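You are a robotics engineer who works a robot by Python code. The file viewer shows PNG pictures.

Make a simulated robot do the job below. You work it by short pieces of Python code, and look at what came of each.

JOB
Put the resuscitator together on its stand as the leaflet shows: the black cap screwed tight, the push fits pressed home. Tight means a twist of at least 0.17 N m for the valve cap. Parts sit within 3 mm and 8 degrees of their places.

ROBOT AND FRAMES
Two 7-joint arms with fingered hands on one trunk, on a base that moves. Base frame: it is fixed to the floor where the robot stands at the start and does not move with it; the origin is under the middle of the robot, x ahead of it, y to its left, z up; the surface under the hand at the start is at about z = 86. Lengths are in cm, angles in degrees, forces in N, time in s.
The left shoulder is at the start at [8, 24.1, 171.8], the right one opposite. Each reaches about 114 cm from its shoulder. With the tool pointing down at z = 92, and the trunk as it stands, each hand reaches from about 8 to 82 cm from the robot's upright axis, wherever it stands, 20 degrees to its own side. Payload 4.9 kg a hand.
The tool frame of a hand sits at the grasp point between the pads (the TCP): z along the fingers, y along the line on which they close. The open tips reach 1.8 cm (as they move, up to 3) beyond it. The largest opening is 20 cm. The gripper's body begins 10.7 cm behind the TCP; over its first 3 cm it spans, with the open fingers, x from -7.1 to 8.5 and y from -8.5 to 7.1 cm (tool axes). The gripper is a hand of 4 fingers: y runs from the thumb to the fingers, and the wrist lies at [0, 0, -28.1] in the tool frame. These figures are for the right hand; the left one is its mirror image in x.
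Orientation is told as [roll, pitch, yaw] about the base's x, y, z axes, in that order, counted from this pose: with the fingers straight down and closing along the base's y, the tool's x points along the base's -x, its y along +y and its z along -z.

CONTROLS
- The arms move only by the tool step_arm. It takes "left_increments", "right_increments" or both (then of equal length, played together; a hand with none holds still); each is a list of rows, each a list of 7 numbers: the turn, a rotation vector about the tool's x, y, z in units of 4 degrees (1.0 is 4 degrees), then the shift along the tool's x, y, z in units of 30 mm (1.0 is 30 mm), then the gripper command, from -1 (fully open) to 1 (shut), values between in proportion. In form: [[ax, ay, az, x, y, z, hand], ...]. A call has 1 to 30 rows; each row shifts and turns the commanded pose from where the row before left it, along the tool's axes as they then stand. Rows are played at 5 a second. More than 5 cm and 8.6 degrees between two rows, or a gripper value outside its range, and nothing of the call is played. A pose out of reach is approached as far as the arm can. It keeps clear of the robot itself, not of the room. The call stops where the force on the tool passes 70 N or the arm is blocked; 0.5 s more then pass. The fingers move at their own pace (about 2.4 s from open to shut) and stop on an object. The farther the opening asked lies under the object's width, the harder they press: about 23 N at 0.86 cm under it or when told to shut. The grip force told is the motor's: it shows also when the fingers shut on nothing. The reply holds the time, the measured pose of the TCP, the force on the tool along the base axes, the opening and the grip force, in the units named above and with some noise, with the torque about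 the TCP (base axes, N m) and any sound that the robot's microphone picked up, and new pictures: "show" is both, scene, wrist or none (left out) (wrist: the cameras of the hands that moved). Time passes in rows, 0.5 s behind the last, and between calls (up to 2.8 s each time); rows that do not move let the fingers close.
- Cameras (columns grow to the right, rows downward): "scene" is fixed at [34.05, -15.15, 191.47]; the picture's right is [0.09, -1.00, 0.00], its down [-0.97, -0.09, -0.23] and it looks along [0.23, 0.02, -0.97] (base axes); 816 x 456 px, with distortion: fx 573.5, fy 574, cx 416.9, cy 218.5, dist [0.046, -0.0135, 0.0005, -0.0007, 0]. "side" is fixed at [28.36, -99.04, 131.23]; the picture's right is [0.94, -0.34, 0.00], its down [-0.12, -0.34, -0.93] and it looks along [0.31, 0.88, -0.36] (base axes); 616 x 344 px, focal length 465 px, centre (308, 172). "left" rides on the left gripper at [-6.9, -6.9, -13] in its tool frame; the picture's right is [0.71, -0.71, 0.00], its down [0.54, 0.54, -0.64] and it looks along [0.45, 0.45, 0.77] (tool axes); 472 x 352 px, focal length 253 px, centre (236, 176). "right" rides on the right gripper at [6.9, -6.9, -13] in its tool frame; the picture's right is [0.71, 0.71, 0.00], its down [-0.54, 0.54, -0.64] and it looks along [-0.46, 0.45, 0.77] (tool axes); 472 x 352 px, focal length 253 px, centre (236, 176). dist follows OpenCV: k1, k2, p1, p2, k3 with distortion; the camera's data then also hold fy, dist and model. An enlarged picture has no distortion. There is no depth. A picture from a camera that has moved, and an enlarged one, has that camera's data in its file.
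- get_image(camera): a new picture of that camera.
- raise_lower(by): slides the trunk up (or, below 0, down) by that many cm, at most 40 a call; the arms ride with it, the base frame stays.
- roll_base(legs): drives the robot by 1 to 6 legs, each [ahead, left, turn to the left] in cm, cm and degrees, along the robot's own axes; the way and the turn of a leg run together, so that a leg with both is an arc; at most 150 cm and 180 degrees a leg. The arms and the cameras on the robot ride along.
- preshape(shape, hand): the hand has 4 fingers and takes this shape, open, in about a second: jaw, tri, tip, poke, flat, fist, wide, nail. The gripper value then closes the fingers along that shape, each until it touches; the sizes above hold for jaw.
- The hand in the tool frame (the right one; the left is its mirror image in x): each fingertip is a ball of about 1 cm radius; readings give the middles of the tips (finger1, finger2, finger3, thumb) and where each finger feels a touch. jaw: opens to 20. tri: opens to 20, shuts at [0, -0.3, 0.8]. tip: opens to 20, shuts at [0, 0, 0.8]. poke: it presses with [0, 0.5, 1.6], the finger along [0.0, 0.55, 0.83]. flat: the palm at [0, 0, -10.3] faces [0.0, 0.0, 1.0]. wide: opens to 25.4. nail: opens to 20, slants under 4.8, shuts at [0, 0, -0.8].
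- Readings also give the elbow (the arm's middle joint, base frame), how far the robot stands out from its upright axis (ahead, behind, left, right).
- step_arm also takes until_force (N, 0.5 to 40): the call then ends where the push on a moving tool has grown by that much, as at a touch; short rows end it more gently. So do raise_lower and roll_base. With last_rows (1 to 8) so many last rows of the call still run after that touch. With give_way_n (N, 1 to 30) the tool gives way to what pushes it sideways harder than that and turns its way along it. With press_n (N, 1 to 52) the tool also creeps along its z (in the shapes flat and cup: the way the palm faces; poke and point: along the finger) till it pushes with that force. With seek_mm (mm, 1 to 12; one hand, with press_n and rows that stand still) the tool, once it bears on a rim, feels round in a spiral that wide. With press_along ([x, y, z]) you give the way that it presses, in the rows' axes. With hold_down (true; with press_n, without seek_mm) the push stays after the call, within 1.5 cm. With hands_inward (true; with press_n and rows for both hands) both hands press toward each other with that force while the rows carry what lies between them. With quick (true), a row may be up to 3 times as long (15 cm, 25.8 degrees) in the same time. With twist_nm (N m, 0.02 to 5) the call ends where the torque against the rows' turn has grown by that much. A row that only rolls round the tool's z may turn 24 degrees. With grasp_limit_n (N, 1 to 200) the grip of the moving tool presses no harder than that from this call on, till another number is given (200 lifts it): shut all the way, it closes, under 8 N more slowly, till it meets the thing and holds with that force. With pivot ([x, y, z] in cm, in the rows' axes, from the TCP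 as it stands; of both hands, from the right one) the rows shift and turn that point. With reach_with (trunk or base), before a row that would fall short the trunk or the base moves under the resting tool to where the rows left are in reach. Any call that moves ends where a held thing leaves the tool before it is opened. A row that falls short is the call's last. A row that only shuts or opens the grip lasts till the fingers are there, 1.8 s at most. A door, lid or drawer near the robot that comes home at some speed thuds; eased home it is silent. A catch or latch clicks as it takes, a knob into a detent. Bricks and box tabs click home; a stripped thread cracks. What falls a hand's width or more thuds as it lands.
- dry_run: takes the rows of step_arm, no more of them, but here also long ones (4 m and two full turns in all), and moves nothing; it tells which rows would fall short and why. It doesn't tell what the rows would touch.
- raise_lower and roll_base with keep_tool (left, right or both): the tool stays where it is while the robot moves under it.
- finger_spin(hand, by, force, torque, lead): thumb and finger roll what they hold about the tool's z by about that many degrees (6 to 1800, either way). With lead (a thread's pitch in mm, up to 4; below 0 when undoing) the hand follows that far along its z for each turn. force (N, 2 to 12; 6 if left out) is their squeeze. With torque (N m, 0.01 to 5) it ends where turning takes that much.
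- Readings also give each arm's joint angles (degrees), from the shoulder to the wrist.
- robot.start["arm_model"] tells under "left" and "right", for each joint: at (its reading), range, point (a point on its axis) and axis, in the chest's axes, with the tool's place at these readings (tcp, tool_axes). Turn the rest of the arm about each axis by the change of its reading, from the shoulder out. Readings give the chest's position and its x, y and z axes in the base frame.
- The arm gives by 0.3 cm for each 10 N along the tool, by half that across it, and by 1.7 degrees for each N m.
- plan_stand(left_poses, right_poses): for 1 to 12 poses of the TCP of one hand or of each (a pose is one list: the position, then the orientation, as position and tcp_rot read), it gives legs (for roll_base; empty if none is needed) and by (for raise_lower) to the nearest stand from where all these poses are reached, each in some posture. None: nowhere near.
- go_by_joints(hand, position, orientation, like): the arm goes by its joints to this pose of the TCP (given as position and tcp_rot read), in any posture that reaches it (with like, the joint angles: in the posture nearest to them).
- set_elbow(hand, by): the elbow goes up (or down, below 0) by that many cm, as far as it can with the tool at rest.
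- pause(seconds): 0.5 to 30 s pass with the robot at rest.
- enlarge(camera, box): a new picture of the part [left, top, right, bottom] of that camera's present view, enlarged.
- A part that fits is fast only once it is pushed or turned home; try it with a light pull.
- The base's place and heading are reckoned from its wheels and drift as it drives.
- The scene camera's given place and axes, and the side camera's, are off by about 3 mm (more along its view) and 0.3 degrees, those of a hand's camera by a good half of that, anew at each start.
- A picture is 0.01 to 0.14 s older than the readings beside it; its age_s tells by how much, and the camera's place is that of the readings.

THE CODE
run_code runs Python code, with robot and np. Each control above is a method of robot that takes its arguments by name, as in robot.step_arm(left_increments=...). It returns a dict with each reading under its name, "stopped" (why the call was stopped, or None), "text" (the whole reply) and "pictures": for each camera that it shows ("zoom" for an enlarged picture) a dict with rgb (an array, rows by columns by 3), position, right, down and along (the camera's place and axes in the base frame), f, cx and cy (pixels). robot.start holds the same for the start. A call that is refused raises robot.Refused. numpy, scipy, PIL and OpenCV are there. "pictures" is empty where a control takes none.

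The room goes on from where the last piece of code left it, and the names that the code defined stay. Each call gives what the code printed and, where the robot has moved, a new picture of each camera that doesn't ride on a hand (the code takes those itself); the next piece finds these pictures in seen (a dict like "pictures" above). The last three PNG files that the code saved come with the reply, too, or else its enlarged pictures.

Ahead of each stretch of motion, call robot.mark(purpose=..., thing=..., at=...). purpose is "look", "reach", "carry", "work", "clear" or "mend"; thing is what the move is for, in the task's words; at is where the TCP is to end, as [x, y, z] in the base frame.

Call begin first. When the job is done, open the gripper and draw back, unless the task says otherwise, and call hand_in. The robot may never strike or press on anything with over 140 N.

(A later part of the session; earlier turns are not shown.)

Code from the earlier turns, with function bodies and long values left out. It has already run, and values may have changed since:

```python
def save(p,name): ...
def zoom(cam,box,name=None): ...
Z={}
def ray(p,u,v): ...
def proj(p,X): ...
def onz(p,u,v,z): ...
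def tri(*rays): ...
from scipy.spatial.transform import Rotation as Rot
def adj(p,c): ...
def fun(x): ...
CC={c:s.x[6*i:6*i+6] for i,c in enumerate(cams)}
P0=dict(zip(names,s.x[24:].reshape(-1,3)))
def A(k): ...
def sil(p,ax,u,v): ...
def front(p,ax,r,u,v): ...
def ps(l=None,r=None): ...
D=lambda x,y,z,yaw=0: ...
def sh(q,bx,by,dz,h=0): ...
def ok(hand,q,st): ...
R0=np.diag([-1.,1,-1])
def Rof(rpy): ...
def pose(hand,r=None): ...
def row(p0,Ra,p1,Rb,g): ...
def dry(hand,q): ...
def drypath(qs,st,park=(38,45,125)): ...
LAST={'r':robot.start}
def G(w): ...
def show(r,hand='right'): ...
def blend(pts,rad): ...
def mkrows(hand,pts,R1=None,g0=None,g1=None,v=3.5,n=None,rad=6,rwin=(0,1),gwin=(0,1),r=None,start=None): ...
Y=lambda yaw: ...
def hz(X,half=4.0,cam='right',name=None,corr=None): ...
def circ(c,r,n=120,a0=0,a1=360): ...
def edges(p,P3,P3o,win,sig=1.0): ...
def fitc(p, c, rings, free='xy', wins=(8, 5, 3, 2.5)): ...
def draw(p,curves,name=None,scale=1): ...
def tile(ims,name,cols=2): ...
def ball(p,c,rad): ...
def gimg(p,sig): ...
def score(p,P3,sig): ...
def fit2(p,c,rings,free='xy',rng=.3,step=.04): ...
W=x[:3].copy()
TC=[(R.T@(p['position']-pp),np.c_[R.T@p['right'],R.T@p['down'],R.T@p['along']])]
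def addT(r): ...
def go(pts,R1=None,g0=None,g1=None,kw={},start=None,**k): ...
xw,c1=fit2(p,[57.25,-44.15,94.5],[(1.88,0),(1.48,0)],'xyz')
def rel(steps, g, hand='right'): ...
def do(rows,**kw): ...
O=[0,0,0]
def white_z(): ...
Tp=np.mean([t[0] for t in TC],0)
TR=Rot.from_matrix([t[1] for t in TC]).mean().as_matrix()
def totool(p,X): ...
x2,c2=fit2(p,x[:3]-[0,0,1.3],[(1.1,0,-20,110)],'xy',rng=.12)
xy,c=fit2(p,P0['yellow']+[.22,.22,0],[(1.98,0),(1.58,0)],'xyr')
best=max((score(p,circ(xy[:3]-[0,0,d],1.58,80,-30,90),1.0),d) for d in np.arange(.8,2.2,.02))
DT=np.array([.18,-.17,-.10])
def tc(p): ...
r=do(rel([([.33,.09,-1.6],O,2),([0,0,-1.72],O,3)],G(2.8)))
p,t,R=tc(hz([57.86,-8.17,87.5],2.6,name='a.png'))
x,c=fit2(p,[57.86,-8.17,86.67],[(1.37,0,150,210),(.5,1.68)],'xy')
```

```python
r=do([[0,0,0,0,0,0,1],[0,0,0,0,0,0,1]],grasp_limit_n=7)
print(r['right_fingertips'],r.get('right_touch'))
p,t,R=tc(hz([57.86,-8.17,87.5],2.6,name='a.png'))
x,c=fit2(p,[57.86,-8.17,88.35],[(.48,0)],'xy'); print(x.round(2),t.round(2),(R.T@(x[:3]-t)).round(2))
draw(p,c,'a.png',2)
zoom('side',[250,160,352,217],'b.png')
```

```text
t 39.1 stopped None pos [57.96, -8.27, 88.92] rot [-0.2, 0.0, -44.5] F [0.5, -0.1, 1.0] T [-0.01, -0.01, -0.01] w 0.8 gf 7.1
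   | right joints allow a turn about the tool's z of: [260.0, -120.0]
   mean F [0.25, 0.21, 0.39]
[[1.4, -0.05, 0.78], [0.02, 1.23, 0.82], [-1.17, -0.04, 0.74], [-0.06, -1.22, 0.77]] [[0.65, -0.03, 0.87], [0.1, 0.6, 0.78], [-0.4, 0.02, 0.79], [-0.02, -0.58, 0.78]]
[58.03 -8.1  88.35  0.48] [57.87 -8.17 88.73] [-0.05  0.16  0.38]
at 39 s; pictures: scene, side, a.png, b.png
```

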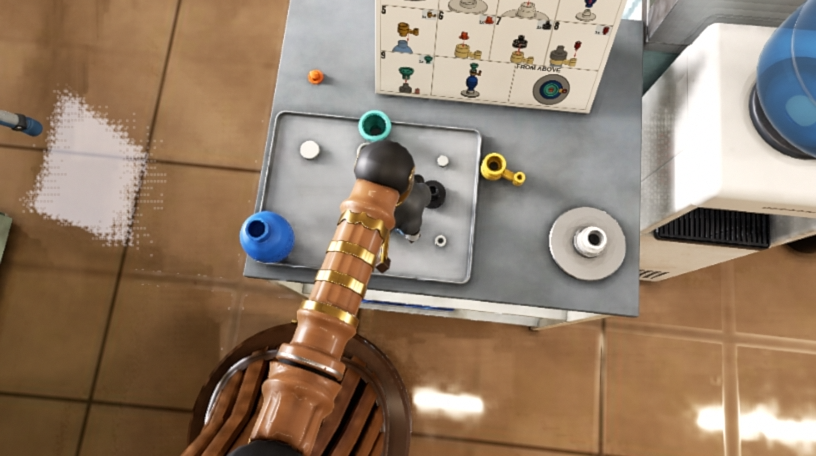

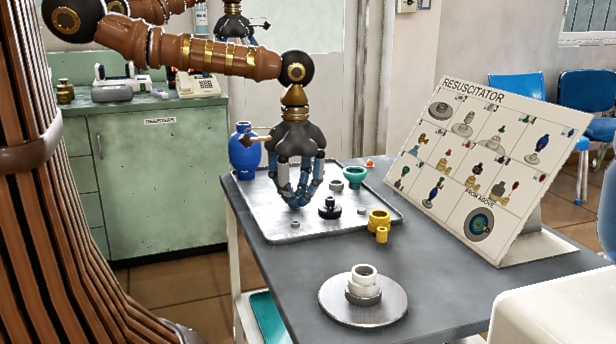

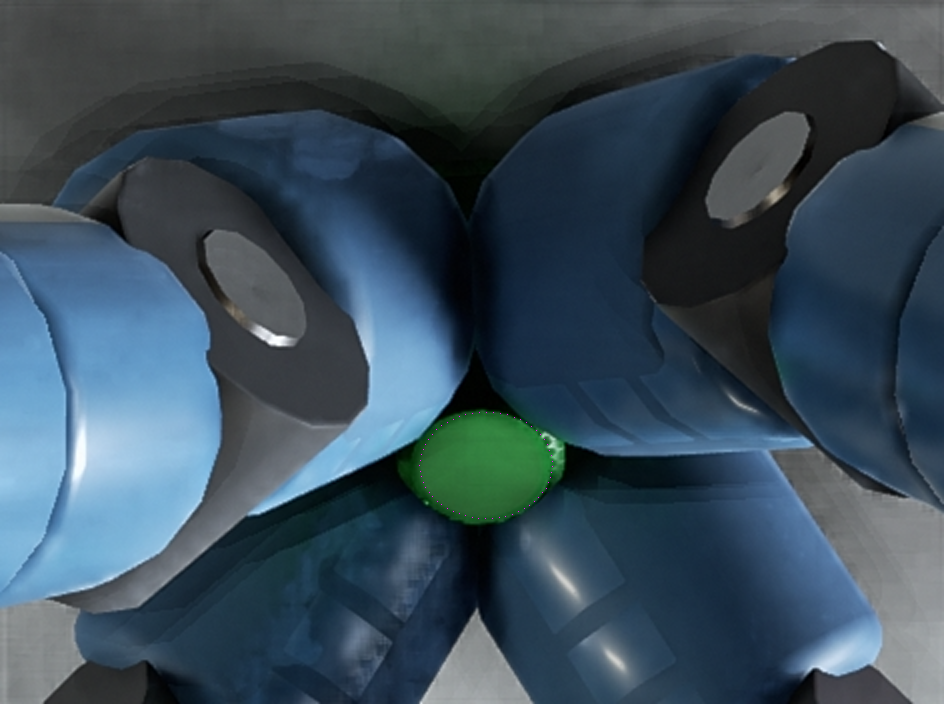

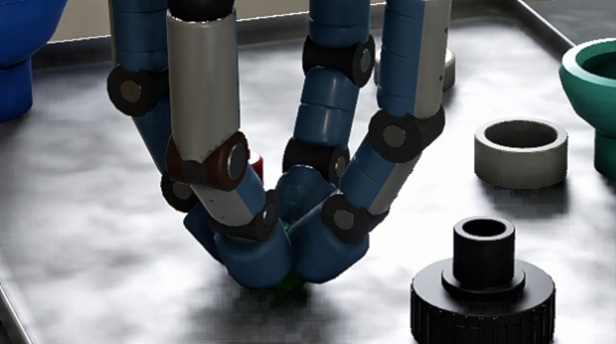

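```python
robot.mark(purpose='carry',thing='green inlet valve',at=[56.9,-44.35,93.6])
r=go([[57.9,-8.25,96],[56.85,-44.4,98.5],[56.85,-44.4,96.2]],None,1,rad=5)
print(r['right_fingertips'],r.get('right_touch'))
p,t,R=tc(hz([56.9,-44.35,93],4,name='a.png')); Z['r9']=p
x,c=fit2(p,[56.9,-44.35,91.7],[(1.88,0,120,240),(1.48,0,120,240),(2.39,-1.35,130,230)],'xy'); print('white',x.round(2),t.round(2))
xg,cg=fit2(p,t+R@[-.05,.16,.38],[(.48,0)],'xy',rng=.15); print('green top',xg.round(2),(R.T@(xg[:3]-t)).round(2))
draw(p,c+cg,'a.png',2)
Z['d9']=zoom('side',[312,232,414,290],'b.png')
```

```text
t 43.9 stopped None pos [56.68, -44.38, 96.31] rot [-0.2, 0.1, -44.5] F [-0.3, -0.1, -1.0] T [0.02, 0.02, 0.01] w 0.84 gf 7.3
   | right joints allow a turn about the tool's z of: [260.0, -150.0]
[[1.4, -0.05, 0.78], [0.02, 1.23, 0.82], [-1.17, -0.04, 0.74], [-0.06, -1.22, 0.77]] [[0.73, -0.12, 0.83], [0.04, 0.59, 0.79], [-0.48, 0.05, 0.81], [-0.06, -0.58, 0.8]]
white [ 56.99 -44.27  91.7    1.88   1.48   2.39] [ 56.6  -44.18  96.23]
green top [ 56.76 -44.11  95.85   0.48] [-0.07  0.16  0.38]
at 44 s; pictures: scene, side, a.png, b.png
```

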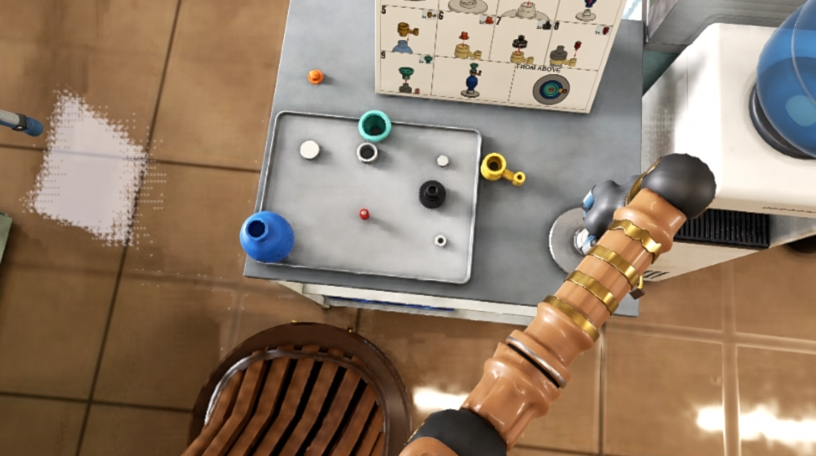

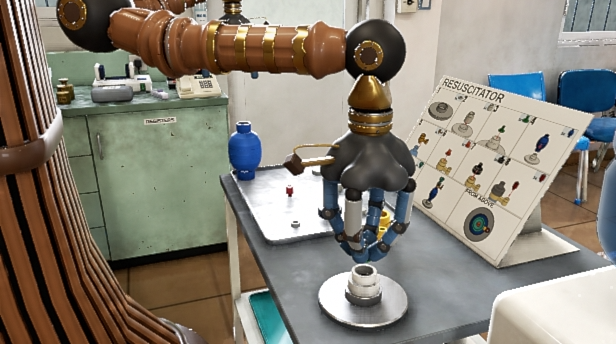

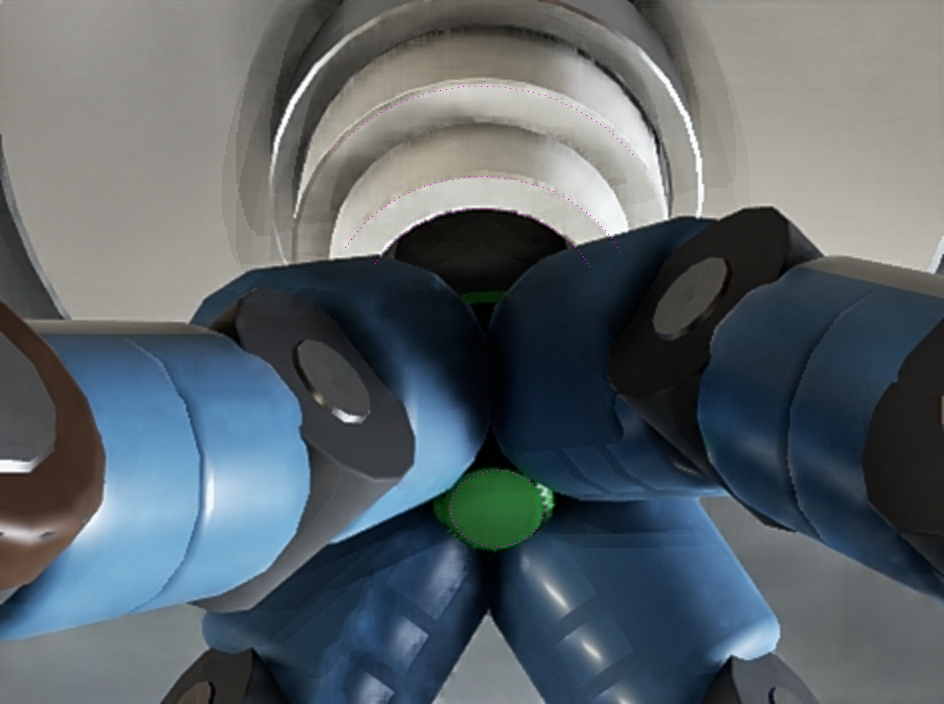

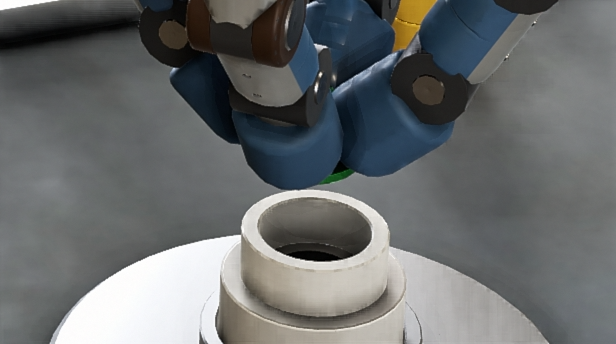

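```python
p=Z['r9']
zb=xg[2]-1.88
e1=onz(p,484/2,291.5/2,zb); e2=onz(p,484/2,303/2,zb+.2); print('disc near edge',e1.round(2),e2.round(2),'-> centre x',round(e1[0]+1.37,2))
for rings in ([(1.48,0,140,220)],[(2.39,-1.35,95,265)],[(2.33,-1.35,95,265)],[(2.87,-2.96,100,260)],[(2.8,-2.96,100,260)]):
    x,c=fit2(p,[56.95,-44.3,91.7],rings,'xy',rng=.2,step=.02); print(rings,x.round(2))
print('lateral',[sil(p,[56.95,-44.3],u/2,v/2) for u,v in [(293,232),(668,215),(330,250),(630,228),(271,185),(704,185)]])
q=adj(Z['d9'],CC['d'])
xs,cs=fit2(q,[57.1,-44.3,91.6],[(1.88,0),(1.48,0)],'xy'); print('side white',xs.round(2))
xd,cd=fit2(q,[56.85,-44.2,zb-.1],[(1.37,0,250,325)],'xy',rng=.3,step=.02); print('side disc',xd.round(2))
draw(q,cs+cd,'a.png',2)
```

```text
disc near edge [ 55.32 -44.26  93.97] [ 55.34 -44.26  94.17] -> centre x 56.69
[(1.48, 0, 140, 220)] [ 57.   -44.27  91.7    1.48]
[(2.39, -1.35, 95, 265)] [ 56.9  -44.26  91.7    2.39]
[(2.33, -1.35, 95, 265)] [ 56.82 -44.3   91.7    2.33]
[(2.87, -2.96, 100, 260)] [ 56.92 -44.27  91.7    2.87]
[(2.8, -2.96, 100, 260)] [ 56.88 -44.22  91.7    2.8 ]
lateral [(2.39, 90.6), (2.45, 90.15), (1.91, 90.68), (1.95, 90.09), (2.78, 89.71), (2.97, 89.87)]
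side white [ 57.09 -44.3   91.6    1.88   1.48]
side disc [ 56.7  -44.33  93.87   1.37]
at 44 s; pictures: a.png
```

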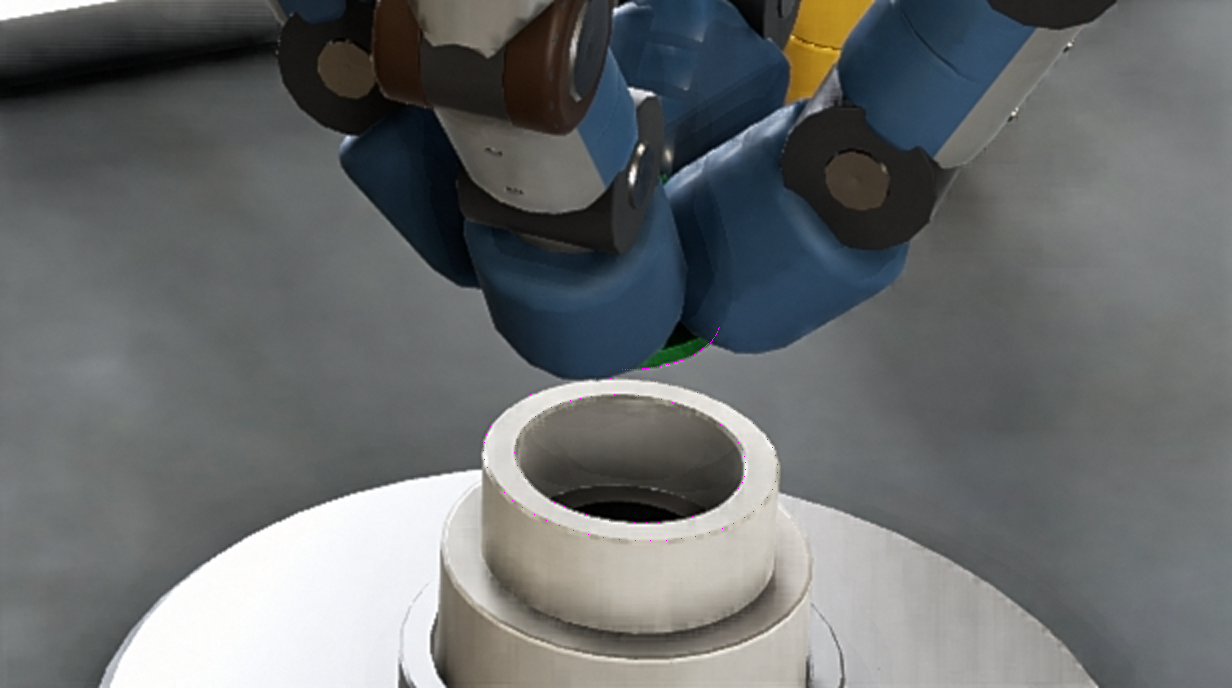

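```python
r=do(rel([([.27,-.09,-1.5],O,3),([0,0,-1.15],O,5)],1),until_force=2.5)
print(r['right_fingertips'],r.get('right_touch'))
p,t,R=tc(hz([56.9,-44.35,92],3.5,name='a.png'))
x,c=fit2(p,[56.9,-44.3,91.7],[(2.39,-1.35,130,230),(2.87,-2.96,130,230)],'xy',rng=.2); print('white',x.round(2),t.round(2))
xg,cg=fit2(p,t+R@[-.05,.16,.38],[(.48,0)],'xy',rng=.15); print('green top',xg.round(2),(R.T@(xg[:3]-t)).round(2))
draw(p,c+cg,'a.png',2)
Z['d10']=zoom('side',[312,242,414,300],'b.png')
```

```text
t 45.8 stopped None pos [56.98, -44.45, 93.7] rot [-0.2, 0.1, -44.5] F [0.0, -0.1, 0.8] T [0.0, -0.02, 0.01] w 0.84 gf 7.1
   | right joints allow a turn about the tool's z of: [260.0, -140.0]
[[1.4, -0.05, 0.78], [0.0, 1.36, 0.8], [-1.17, -0.04, 0.74], [0.05, -1.45, 0.75]] [[0.68, -0.11, 0.79], [-0.02, 0.63, 0.81], [-0.55, -0.01, 0.76], [-0.05, -0.65, 0.94]]
white [ 57.   -44.47  91.7    2.39   2.87] [ 56.89 -44.54  93.74]
green top [ 57.07 -44.47  93.36   0.48] [-0.07  0.17  0.38]
at 46 s; pictures: scene, side, a.png, b.png
```

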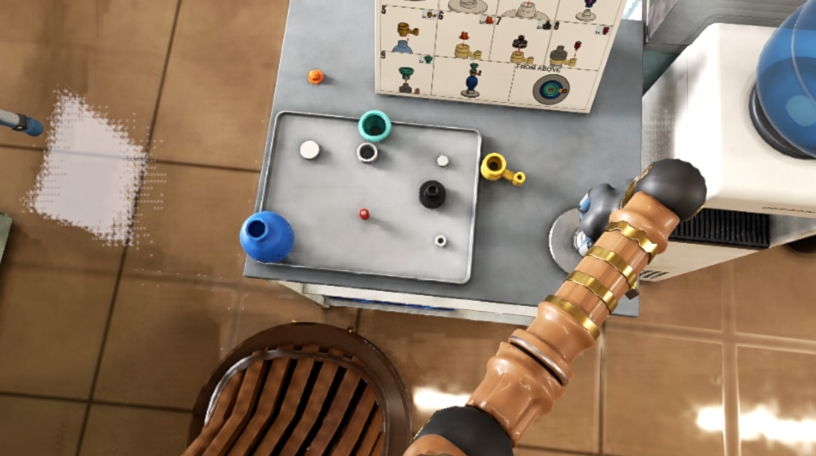

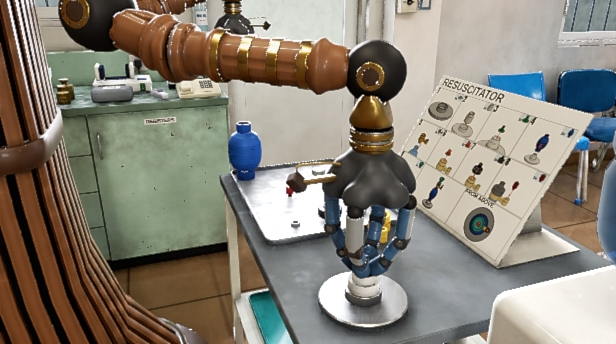

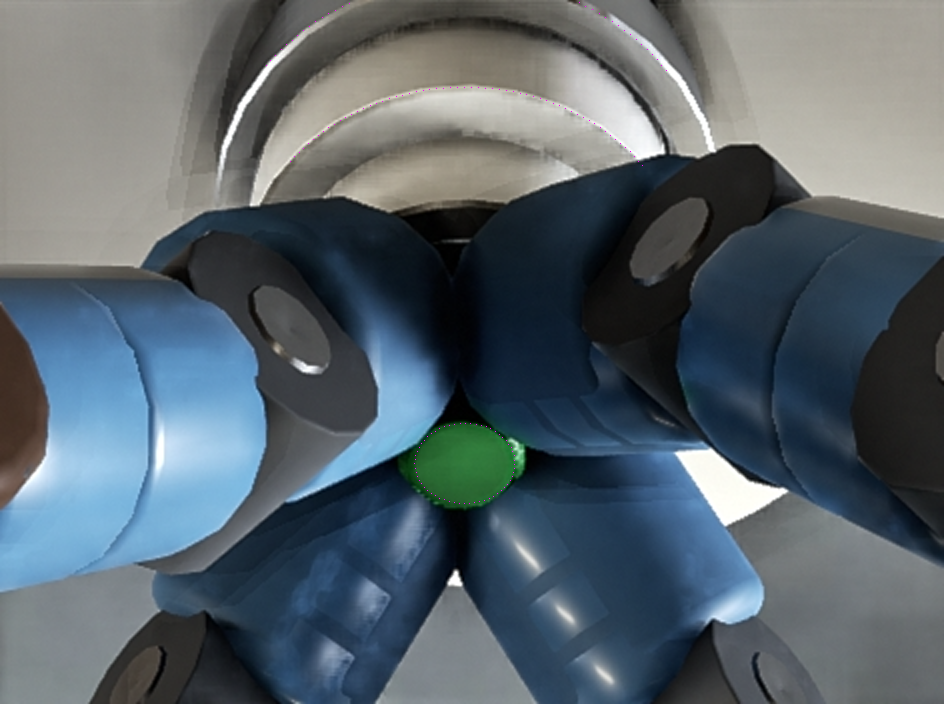

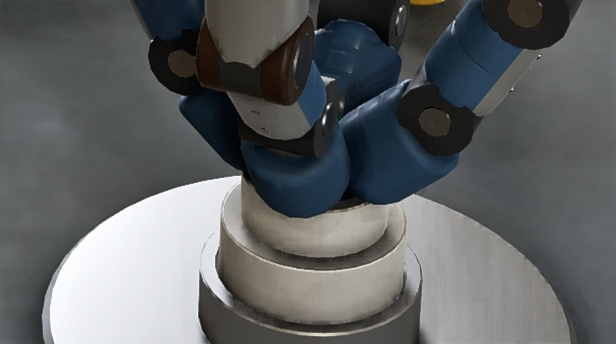

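```python
robot.mark(purpose='clear',thing='green inlet valve',at=[57,-44.4,93.7])
r=do([[0,0,0,0,0,0,G(3.2)]])
p,t,R=tc(hz([56.9,-44.35,91.5],3,name='a.png'))
x,c=fit2(p,[56.95,-44.4,91.7],[(1.48,0),(1.88,0)],'xy',rng=.2); print('white',x.round(2),t.round(2))
xg,cg=fit2(p,[x[0],x[1],92.18],[(.48,0)],'xy',rng=.25); print('green top',xg.round(2))
draw(p,c+cg,'a.png',2)
Z['d10']=zoom('side',[312,242,414,300],'b.png')
```

```text
t 47.3 stopped None pos [56.95, -44.53, 93.59] rot [-0.2, 0.0, -44.5] F [0.6, -0.2, -0.1] T [0.0, 0.04, 0.03] w 3.18 gf 0.0
   | right joints allow a turn about the tool's z of: [260.0, -140.0]
   mean F [0.04, 0.34, 1.3]
white [ 57.18 -44.49  91.7    1.48   1.88] [ 56.97 -44.55  93.68]
green top [ 57.23 -44.43  92.18   0.48]
at 47 s; pictures: scene, side, a.png, b.png
```

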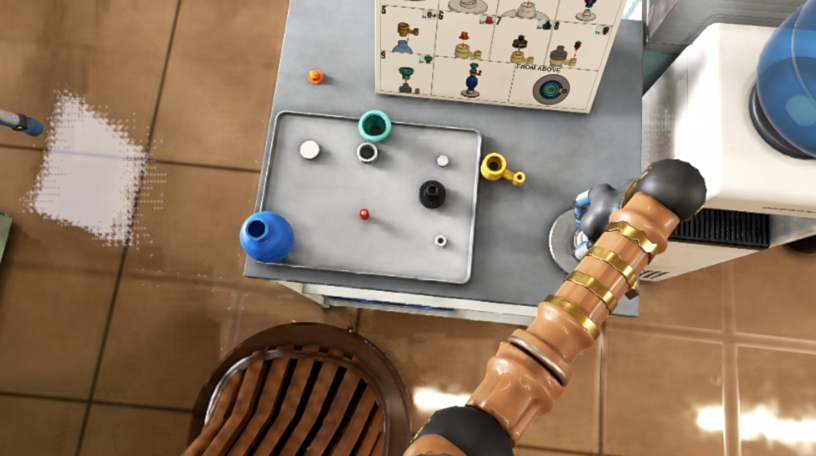

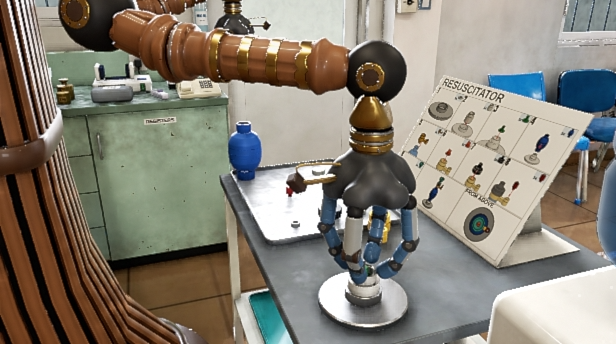

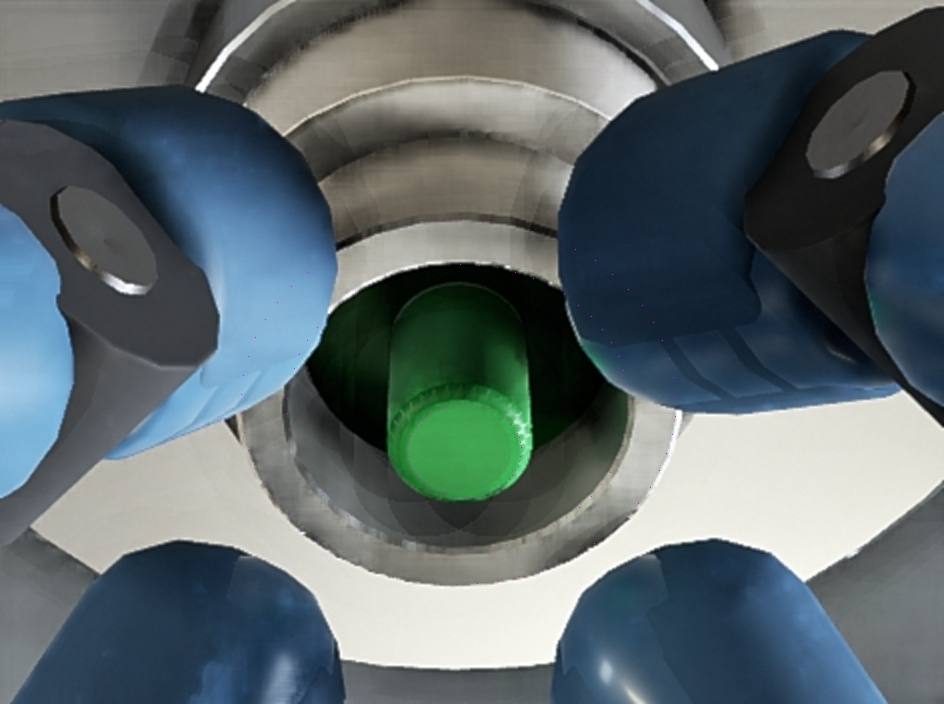

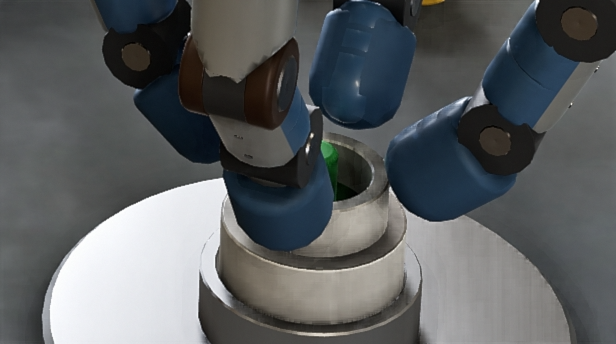

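```python
pts=[[57,-44.5,100],[52,2,106.5],[51.15,12.75,106.5],[51.15,12.75,102.5]]
rows=mkrows('right',pts,Y(-45),G(3.2),G(12),gwin=(.1,.6),rad=5,v=3.8)
print(len(rows),robot.dry_run(right_increments=rows+[[0,0,0,0,0,8.2/3,0]] if len(rows)<30 else rows)['text'].split('\n')[0])
robot.mark(purpose='reach',thing='blue bag',at=[51.15,12.75,94.4])
r=do(rows)
print(r['right_joint angles'],r['right_elbow'])
p,t,R=tc(hz([51.15,12.75,99],5,name='a.png'))
x,c=fit2(p,[51.15,12.75,100.9],[(1.42,0),(1.82,0)],'xyr',rng=.5); print('bag',x.round(2),t.round(2))
draw(p,c,'a.png',2)
zoom('side',[180,90,330,185],'b.png')
```

```text
25 every row is in reach
t 53.8 stopped None pos [51.35, 12.87, 102.49] rot [0.1, -0.1, -45.2] F [0.9, 0.4, 0.6] T [0.0, 0.0, -0.01] w 11.88 gf 0.1
   | right joints allow a turn about the tool's z of: [20.0, 0.0]
[74.3, -51.0, -57.5, 108.1, -41.9, -78.1, -64.5] [12.58, 23.3, 141.82]
bag [ 51.35  12.65 100.9    1.45   1.84] [ 51.36  12.92 102.58]
at 54 s; pictures: scene, side, a.png, b.png
```

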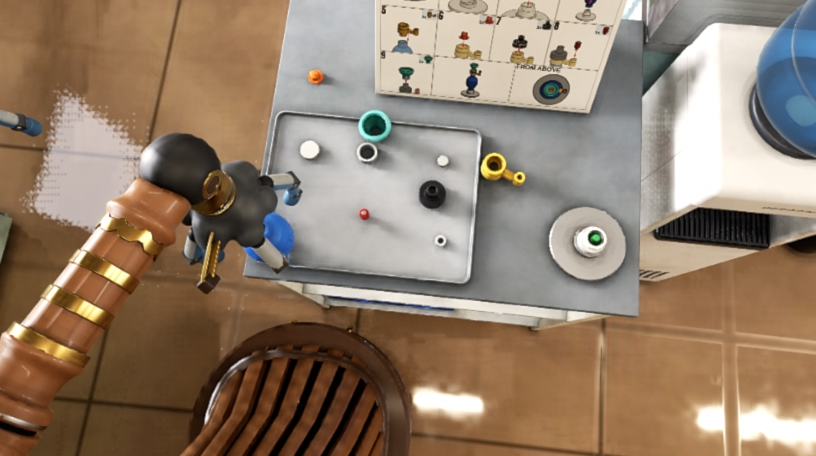

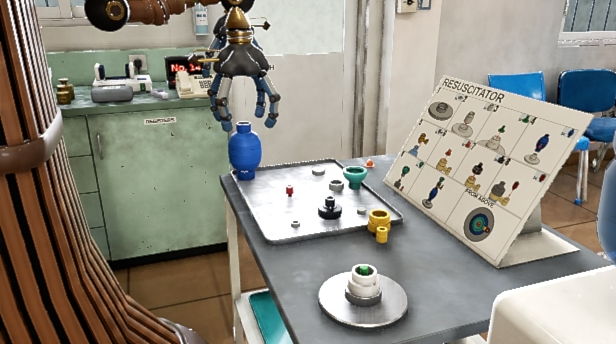

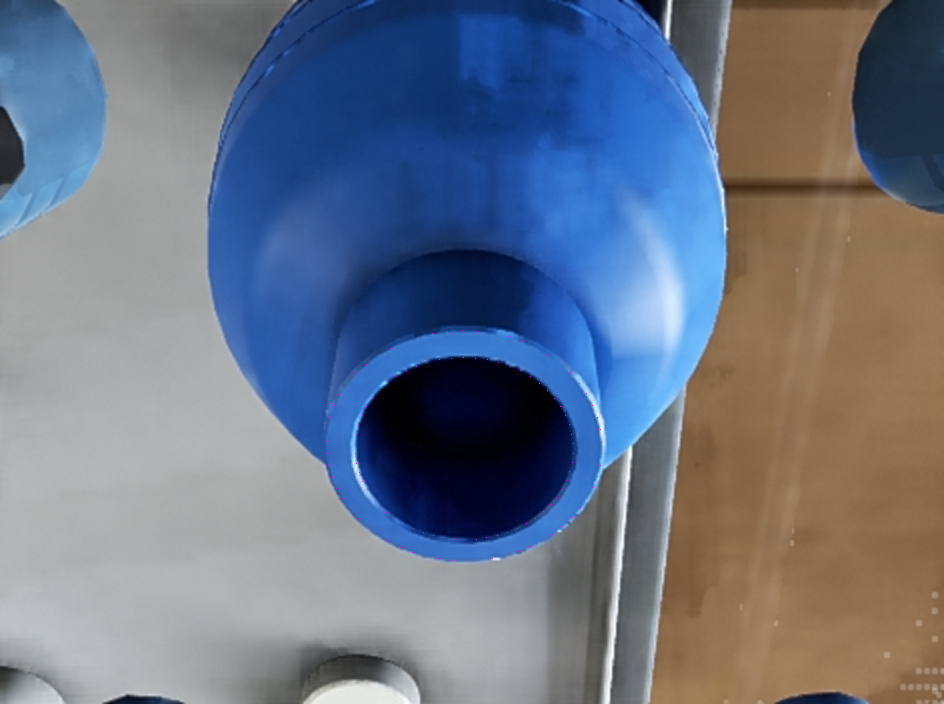

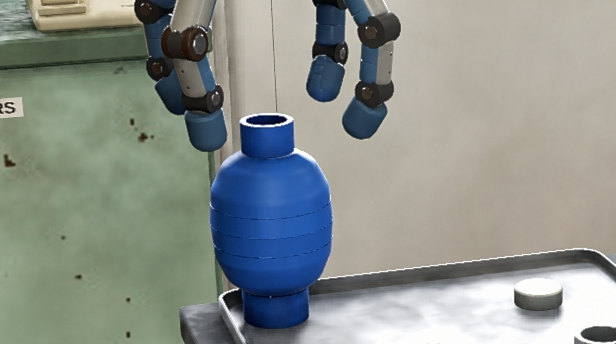

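```python
rows=rel([([0,-.27,-2.2],O,1),([0,0,-4.6],O,2),([0,0,-1.35],O,2)],G(12))
p0,Ra=pose('right',LAST['r'])
back=mkrows('right',[[51.3,12.6,101],[57,-44.4,104],[57,-44.4,101.5]],None,1,start=(p0+[0,-.27,-8.15],Ra),rad=5,v=4)
print(len(back),robot.dry_run(right_increments=rows+back)['text'].split('\n')[0])
rows[-1][6]=G(10.5); rows[-2][6]=G(11)
r=do(rows)
print(r['right_joint angles'],r['right_elbow'])
p,t,R=tc(hz([51.3,12.65,100.5],3,name='a.png'))
x,c=fit2(p,[51.3,12.65,100.9],[(1.45,0),(1.84,0)],'xyz',rng=.4); print('bag',x.round(2),t.round(2),(R.T@(x[:3]-t)).round(2))
draw(p,c,'a.png',2)
zoom('side',[180,105,320,185],'b.png')
```

```text
23 every row is in reach
t 55.3 stopped None pos [51.58, 12.6, 94.56] rot [0.1, -0.1, -45.2] F [0.1, 0.0, -0.6] T [0.01, 0.02, 0.0] w 10.31 gf 0.1
   | right joints allow a turn about the tool's z of: [40.0, -40.0]
[75.8, -46.3, -55.1, 97.0, -38.7, -70.8, -61.6] [14.31, 20.86, 139.21]
bag [ 51.19  12.63 101.09   1.45   1.84] [51.52 12.67 94.49] [ 0.21 -0.26 -6.61]
at 55 s; pictures: scene, side, a.png, b.png
```

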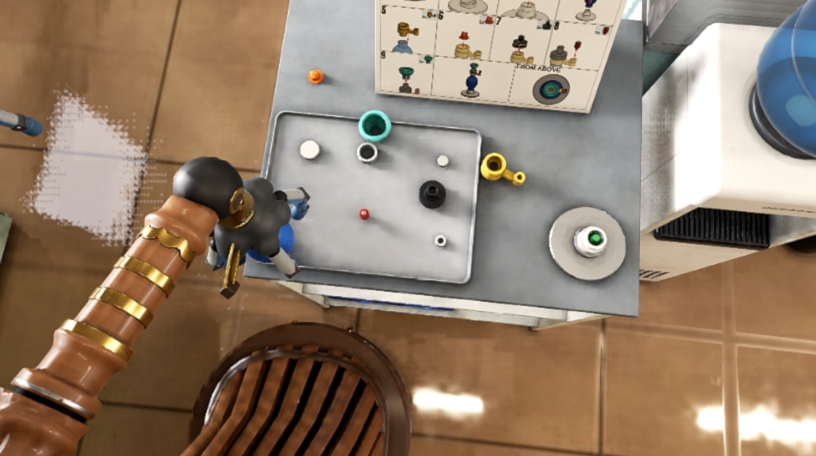

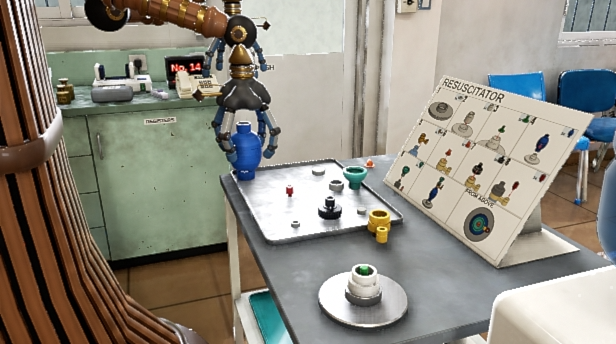

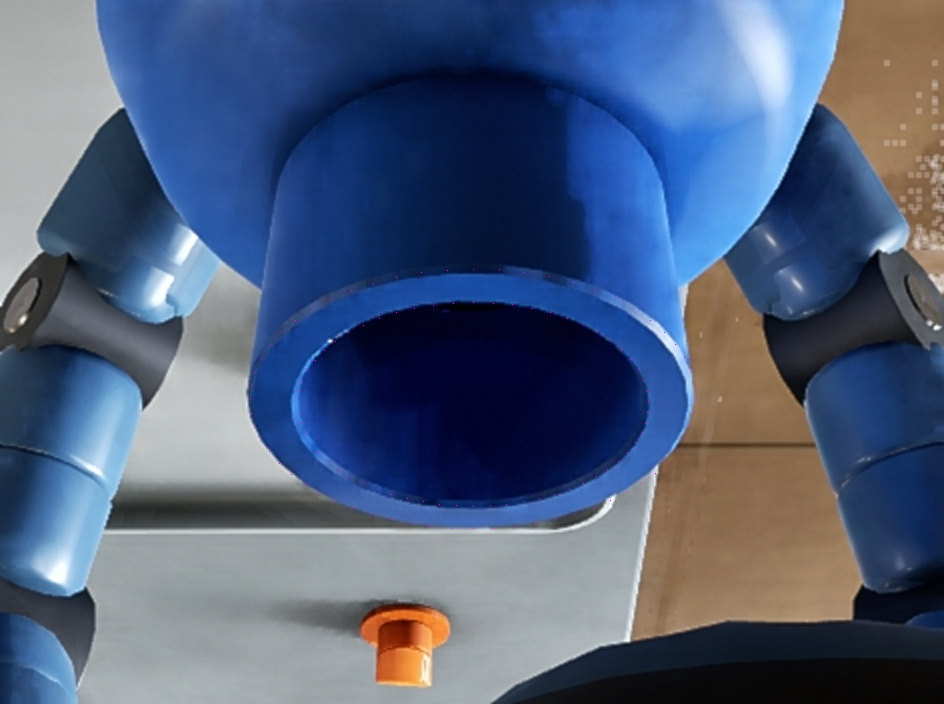

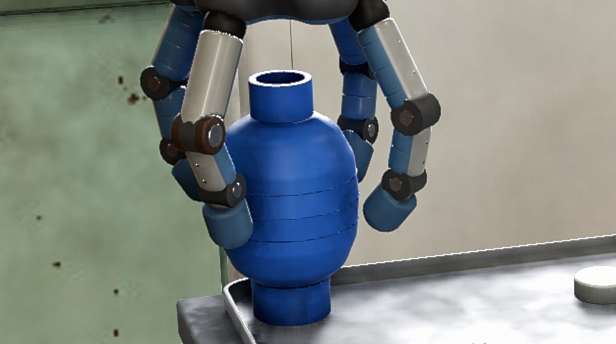

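```python
rows=rel([([-.26,-.02,0],O,1)],G(9.8))+[[0,0,0,0,0,0,1],[0,0,0,0,0,0,1]]
r=do(rows,grasp_limit_n=200)
print(r['right_fingertips'],r.get('right_touch'))
p,t,R=tc(hz([51.3,12.65,100.5],3,name='a.png'))
x,c=fit2(p,[51.3,12.65,101],[(1.45,0),(1.84,0)],'xyz',rng=.4); print('bag',x.round(2),t.round(2),(R.T@(x[:3]-t)).round(2))
draw(p,c,'a.png',2)
zoom('side',[180,105,320,185],'b.png')
```

```text
t 57.0 stopped None pos [51.25, 12.65, 94.41] rot [0.1, -0.1, -45.2] F [0.1, -0.1, -0.3] T [-0.01, -0.01, -0.01] w 7.87 gf 23.3
   | right joints allow a turn about the tool's z of: [40.0, -30.0]
   mean F [0.12, 0.02, 0.39]
[[4.74, -0.01, 0.82], [-0.05, 4.85, 0.83], [-4.8, -0.06, 0.71], [0.04, -4.82, 0.75]] [[4.22, 0.03, 0.66], [-0.05, 4.12, 0.74], [-4.07, -0.06, 0.66], [-0.04, -4.08, 0.71]]
bag [ 51.21  12.76 101.19   1.45   1.84] [51.23 12.72 94.41] [ 0.02  0.02 -6.78]
at 57 s; pictures: scene, side, a.png, b.png
```

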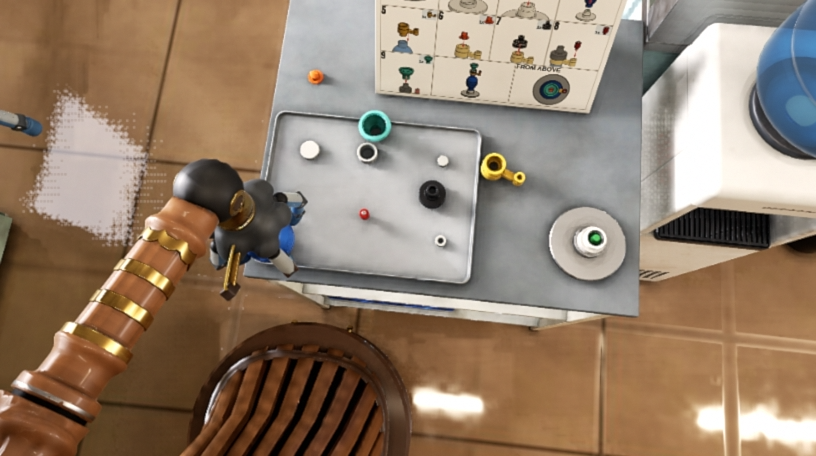

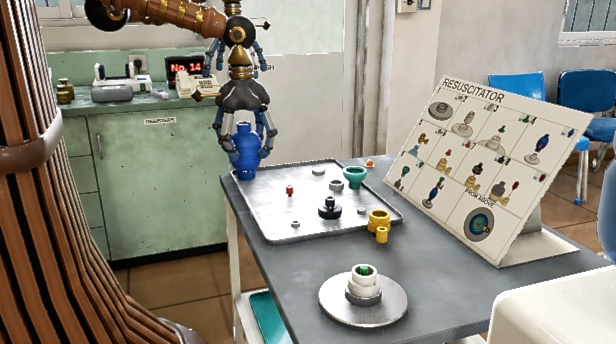

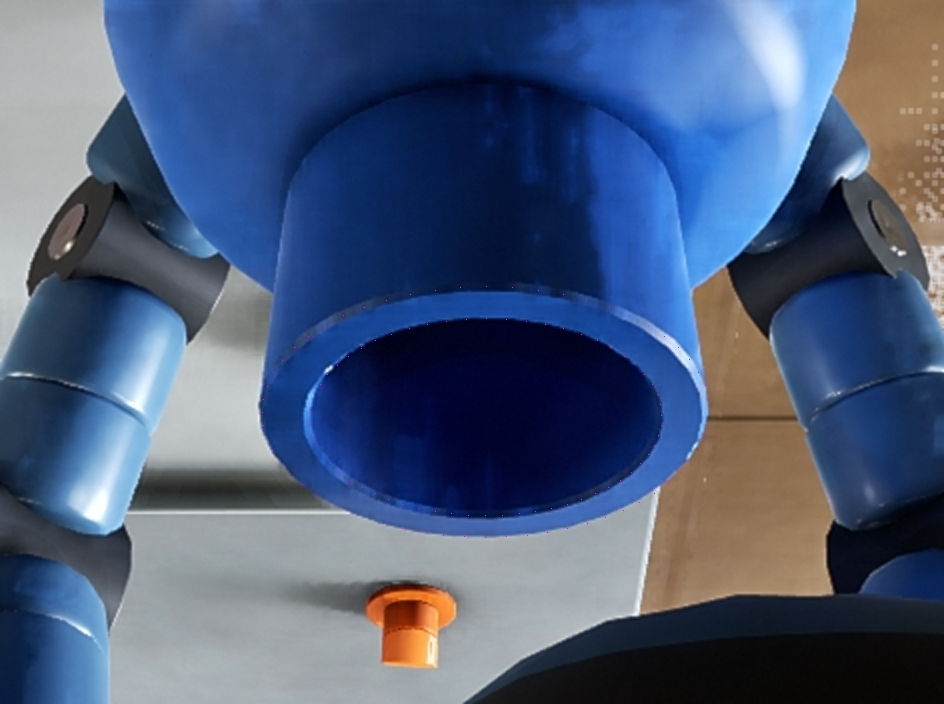

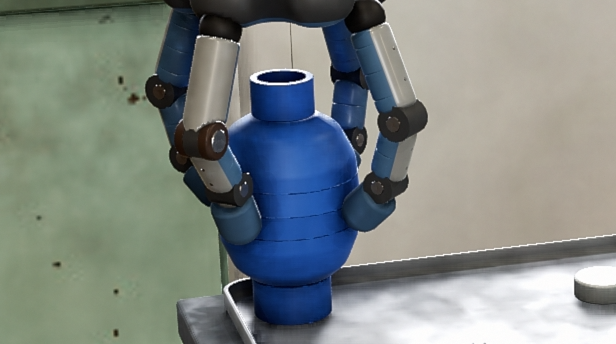

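```python
robot.mark(purpose='carry',thing='blue bag',at=[57,-44.4,98.3])
r=go([[51.3,12.6,102],[57.05,-44.45,104],[57.05,-44.45,101.2]],None,1,rad=5,v=3.6)
print(r['right_joint angles'],r['right_elbow'],r['right_fingertips'],r.get('right_touch'))
p,t,R=tc(hz([57,-44.4,107.5],3,name='a.png'))
x,c=fit2(p,t+R@[0,0,-6.75],[(1.45,0),(1.84,0)],'xyz',rng=.3); print('bag',x.round(2),t.round(2),(R.T@(x[:3]-t)).round(2)); BT=x[:3]
Z['r11']=hz([54.5,-44.4,90],7,name='a.png')
Z['d11']=zoom('side',[312,240,414,298],'b.png')
Z['d11b']=zoom('side',[280,150,450,310],'c.png')
```

```text
t 63.1 stopped None pos [56.97, -44.6, 101.2] rot [0.5, -0.3, -45.3] F [-0.2, -0.2, -1.1] T [0.0, -0.01, 0.0] w 7.89 gf 22.8
   | right joints allow a turn about the tool's z of: [250.0, -150.0]
[87.3, 12.2, -54.2, 89.5, 10.3, -96.2, -77.8] [21.96, -21.43, 128.73] [[4.78, 0.02, 0.74], [-0.05, 4.85, 0.83], [-4.8, -0.06, 0.71], [0.04, -4.82, 0.75]] [[4.27, 0.06, 0.74], [-0.02, 4.08, 0.67], [-4.12, 0.01, 0.76], [-0.03, -4.2, 0.76]]
bag [ 56.86 -44.6  107.7    1.45   1.84] [ 56.86 -44.53 100.95] [-0.07 -0.02 -6.76]
at 63 s; pictures: scene, side, a.png, b.png, c.png
```

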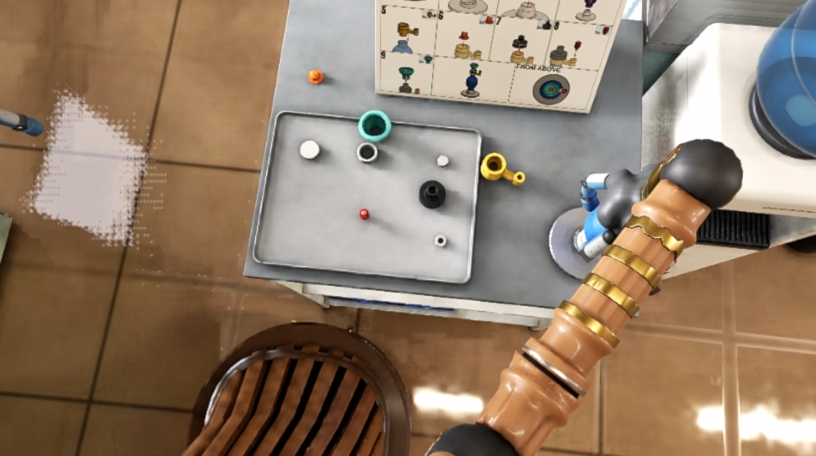

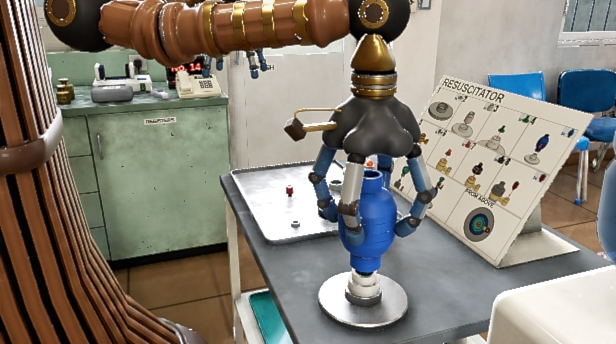

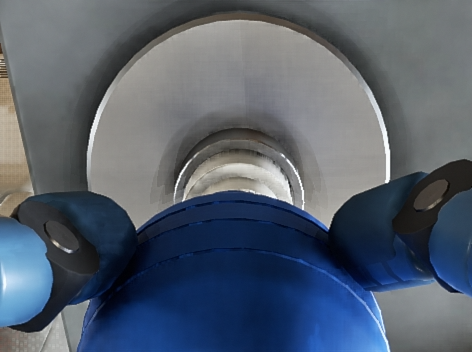

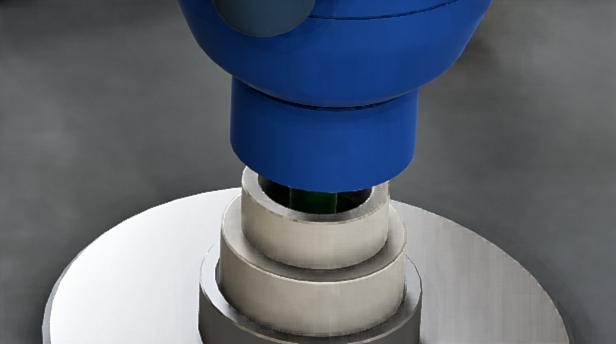

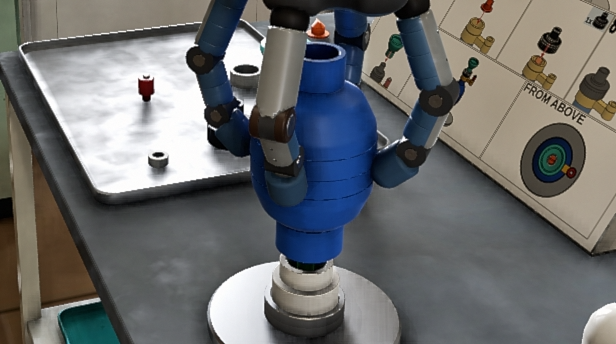

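```python
p,t,R=tc(Z['r11'])
xs,cs=fit2(p,[57,-44.4,88.74],[(2.85,0,110,250),(7.0,-1.55,100,135),(7.0,-1.55,225,260)],'xy',rng=.4); print('stand',xs.round(2),'tool',t.round(2),Rot.from_matrix(R@R0).as_euler('xyz',degrees=True).round(2))
draw(p,cs,'a.png',2)
foot=t+R@[0,0,7.8]; print('foot on tool axis',foot.round(2), 'via bag axis', (BT+(t+R@[.03,-.03,.75]-BT)*14.55/7.5).round(2))
q=adj(Z['d11'],CC['d'])
xw,cw=fit2(q,[57.09,-44.3,91.6],[(1.88,0,160,330),(1.48,0,170,320),(2.39,-1.35,160,330)],'xy',rng=.2); print('side white',xw.round(2))
for zz in (93.0,93.1,93.2,93.3):
    xf,cf=fit2(q,[57.1,-44.3,zz],[(2.35,0,155,330)],'xyr',rng=.4); print('foot',xf.round(2),'lateral',round(float(np.array([.885,-.465])@(xf[:2]-xw[:2])),2))
draw(q,cw+cf,'b.png',2)
q=adj(zoom('side',[322,150,424,208]),CC['d'])
for zz in (107.55,107.65,107.75):
    xt,ct=fit2(q,[57.1,-44.3,zz],[(1.84,0,-110,90),(1.45,0,-110,90)],'xy',rng=.4); print('top',xt.round(2))
draw(q,ct,'c.png',2)
```

```text
stand [ 56.89 -44.33  88.74   2.85   7.     7.  ] tool [ 56.86 -44.53 100.95] [  0.25  -0.18 -45.07]
foot on tool axis [ 56.9  -44.52  93.15] via bag axis [ 56.78 -44.46  93.14]
side white [ 57.1  -44.33  91.6    1.88   1.48   2.39]
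foot [ 57.04 -44.62  93.     2.32] lateral 0.08
foot [ 56.96 -44.77  93.1    2.31] lateral 0.08
foot [ 56.89 -44.91  93.2    2.3 ] lateral 0.08
foot [ 56.82 -45.05  93.3    2.3 ] lateral 0.08
top [ 56.98 -44.49 107.55   1.84   1.45]
top [ 56.85 -44.72 107.65   1.84   1.45]
top [ 56.7  -44.55 107.75   1.84   1.45]
at 63 s; pictures: a.png, b.png, c.png
```

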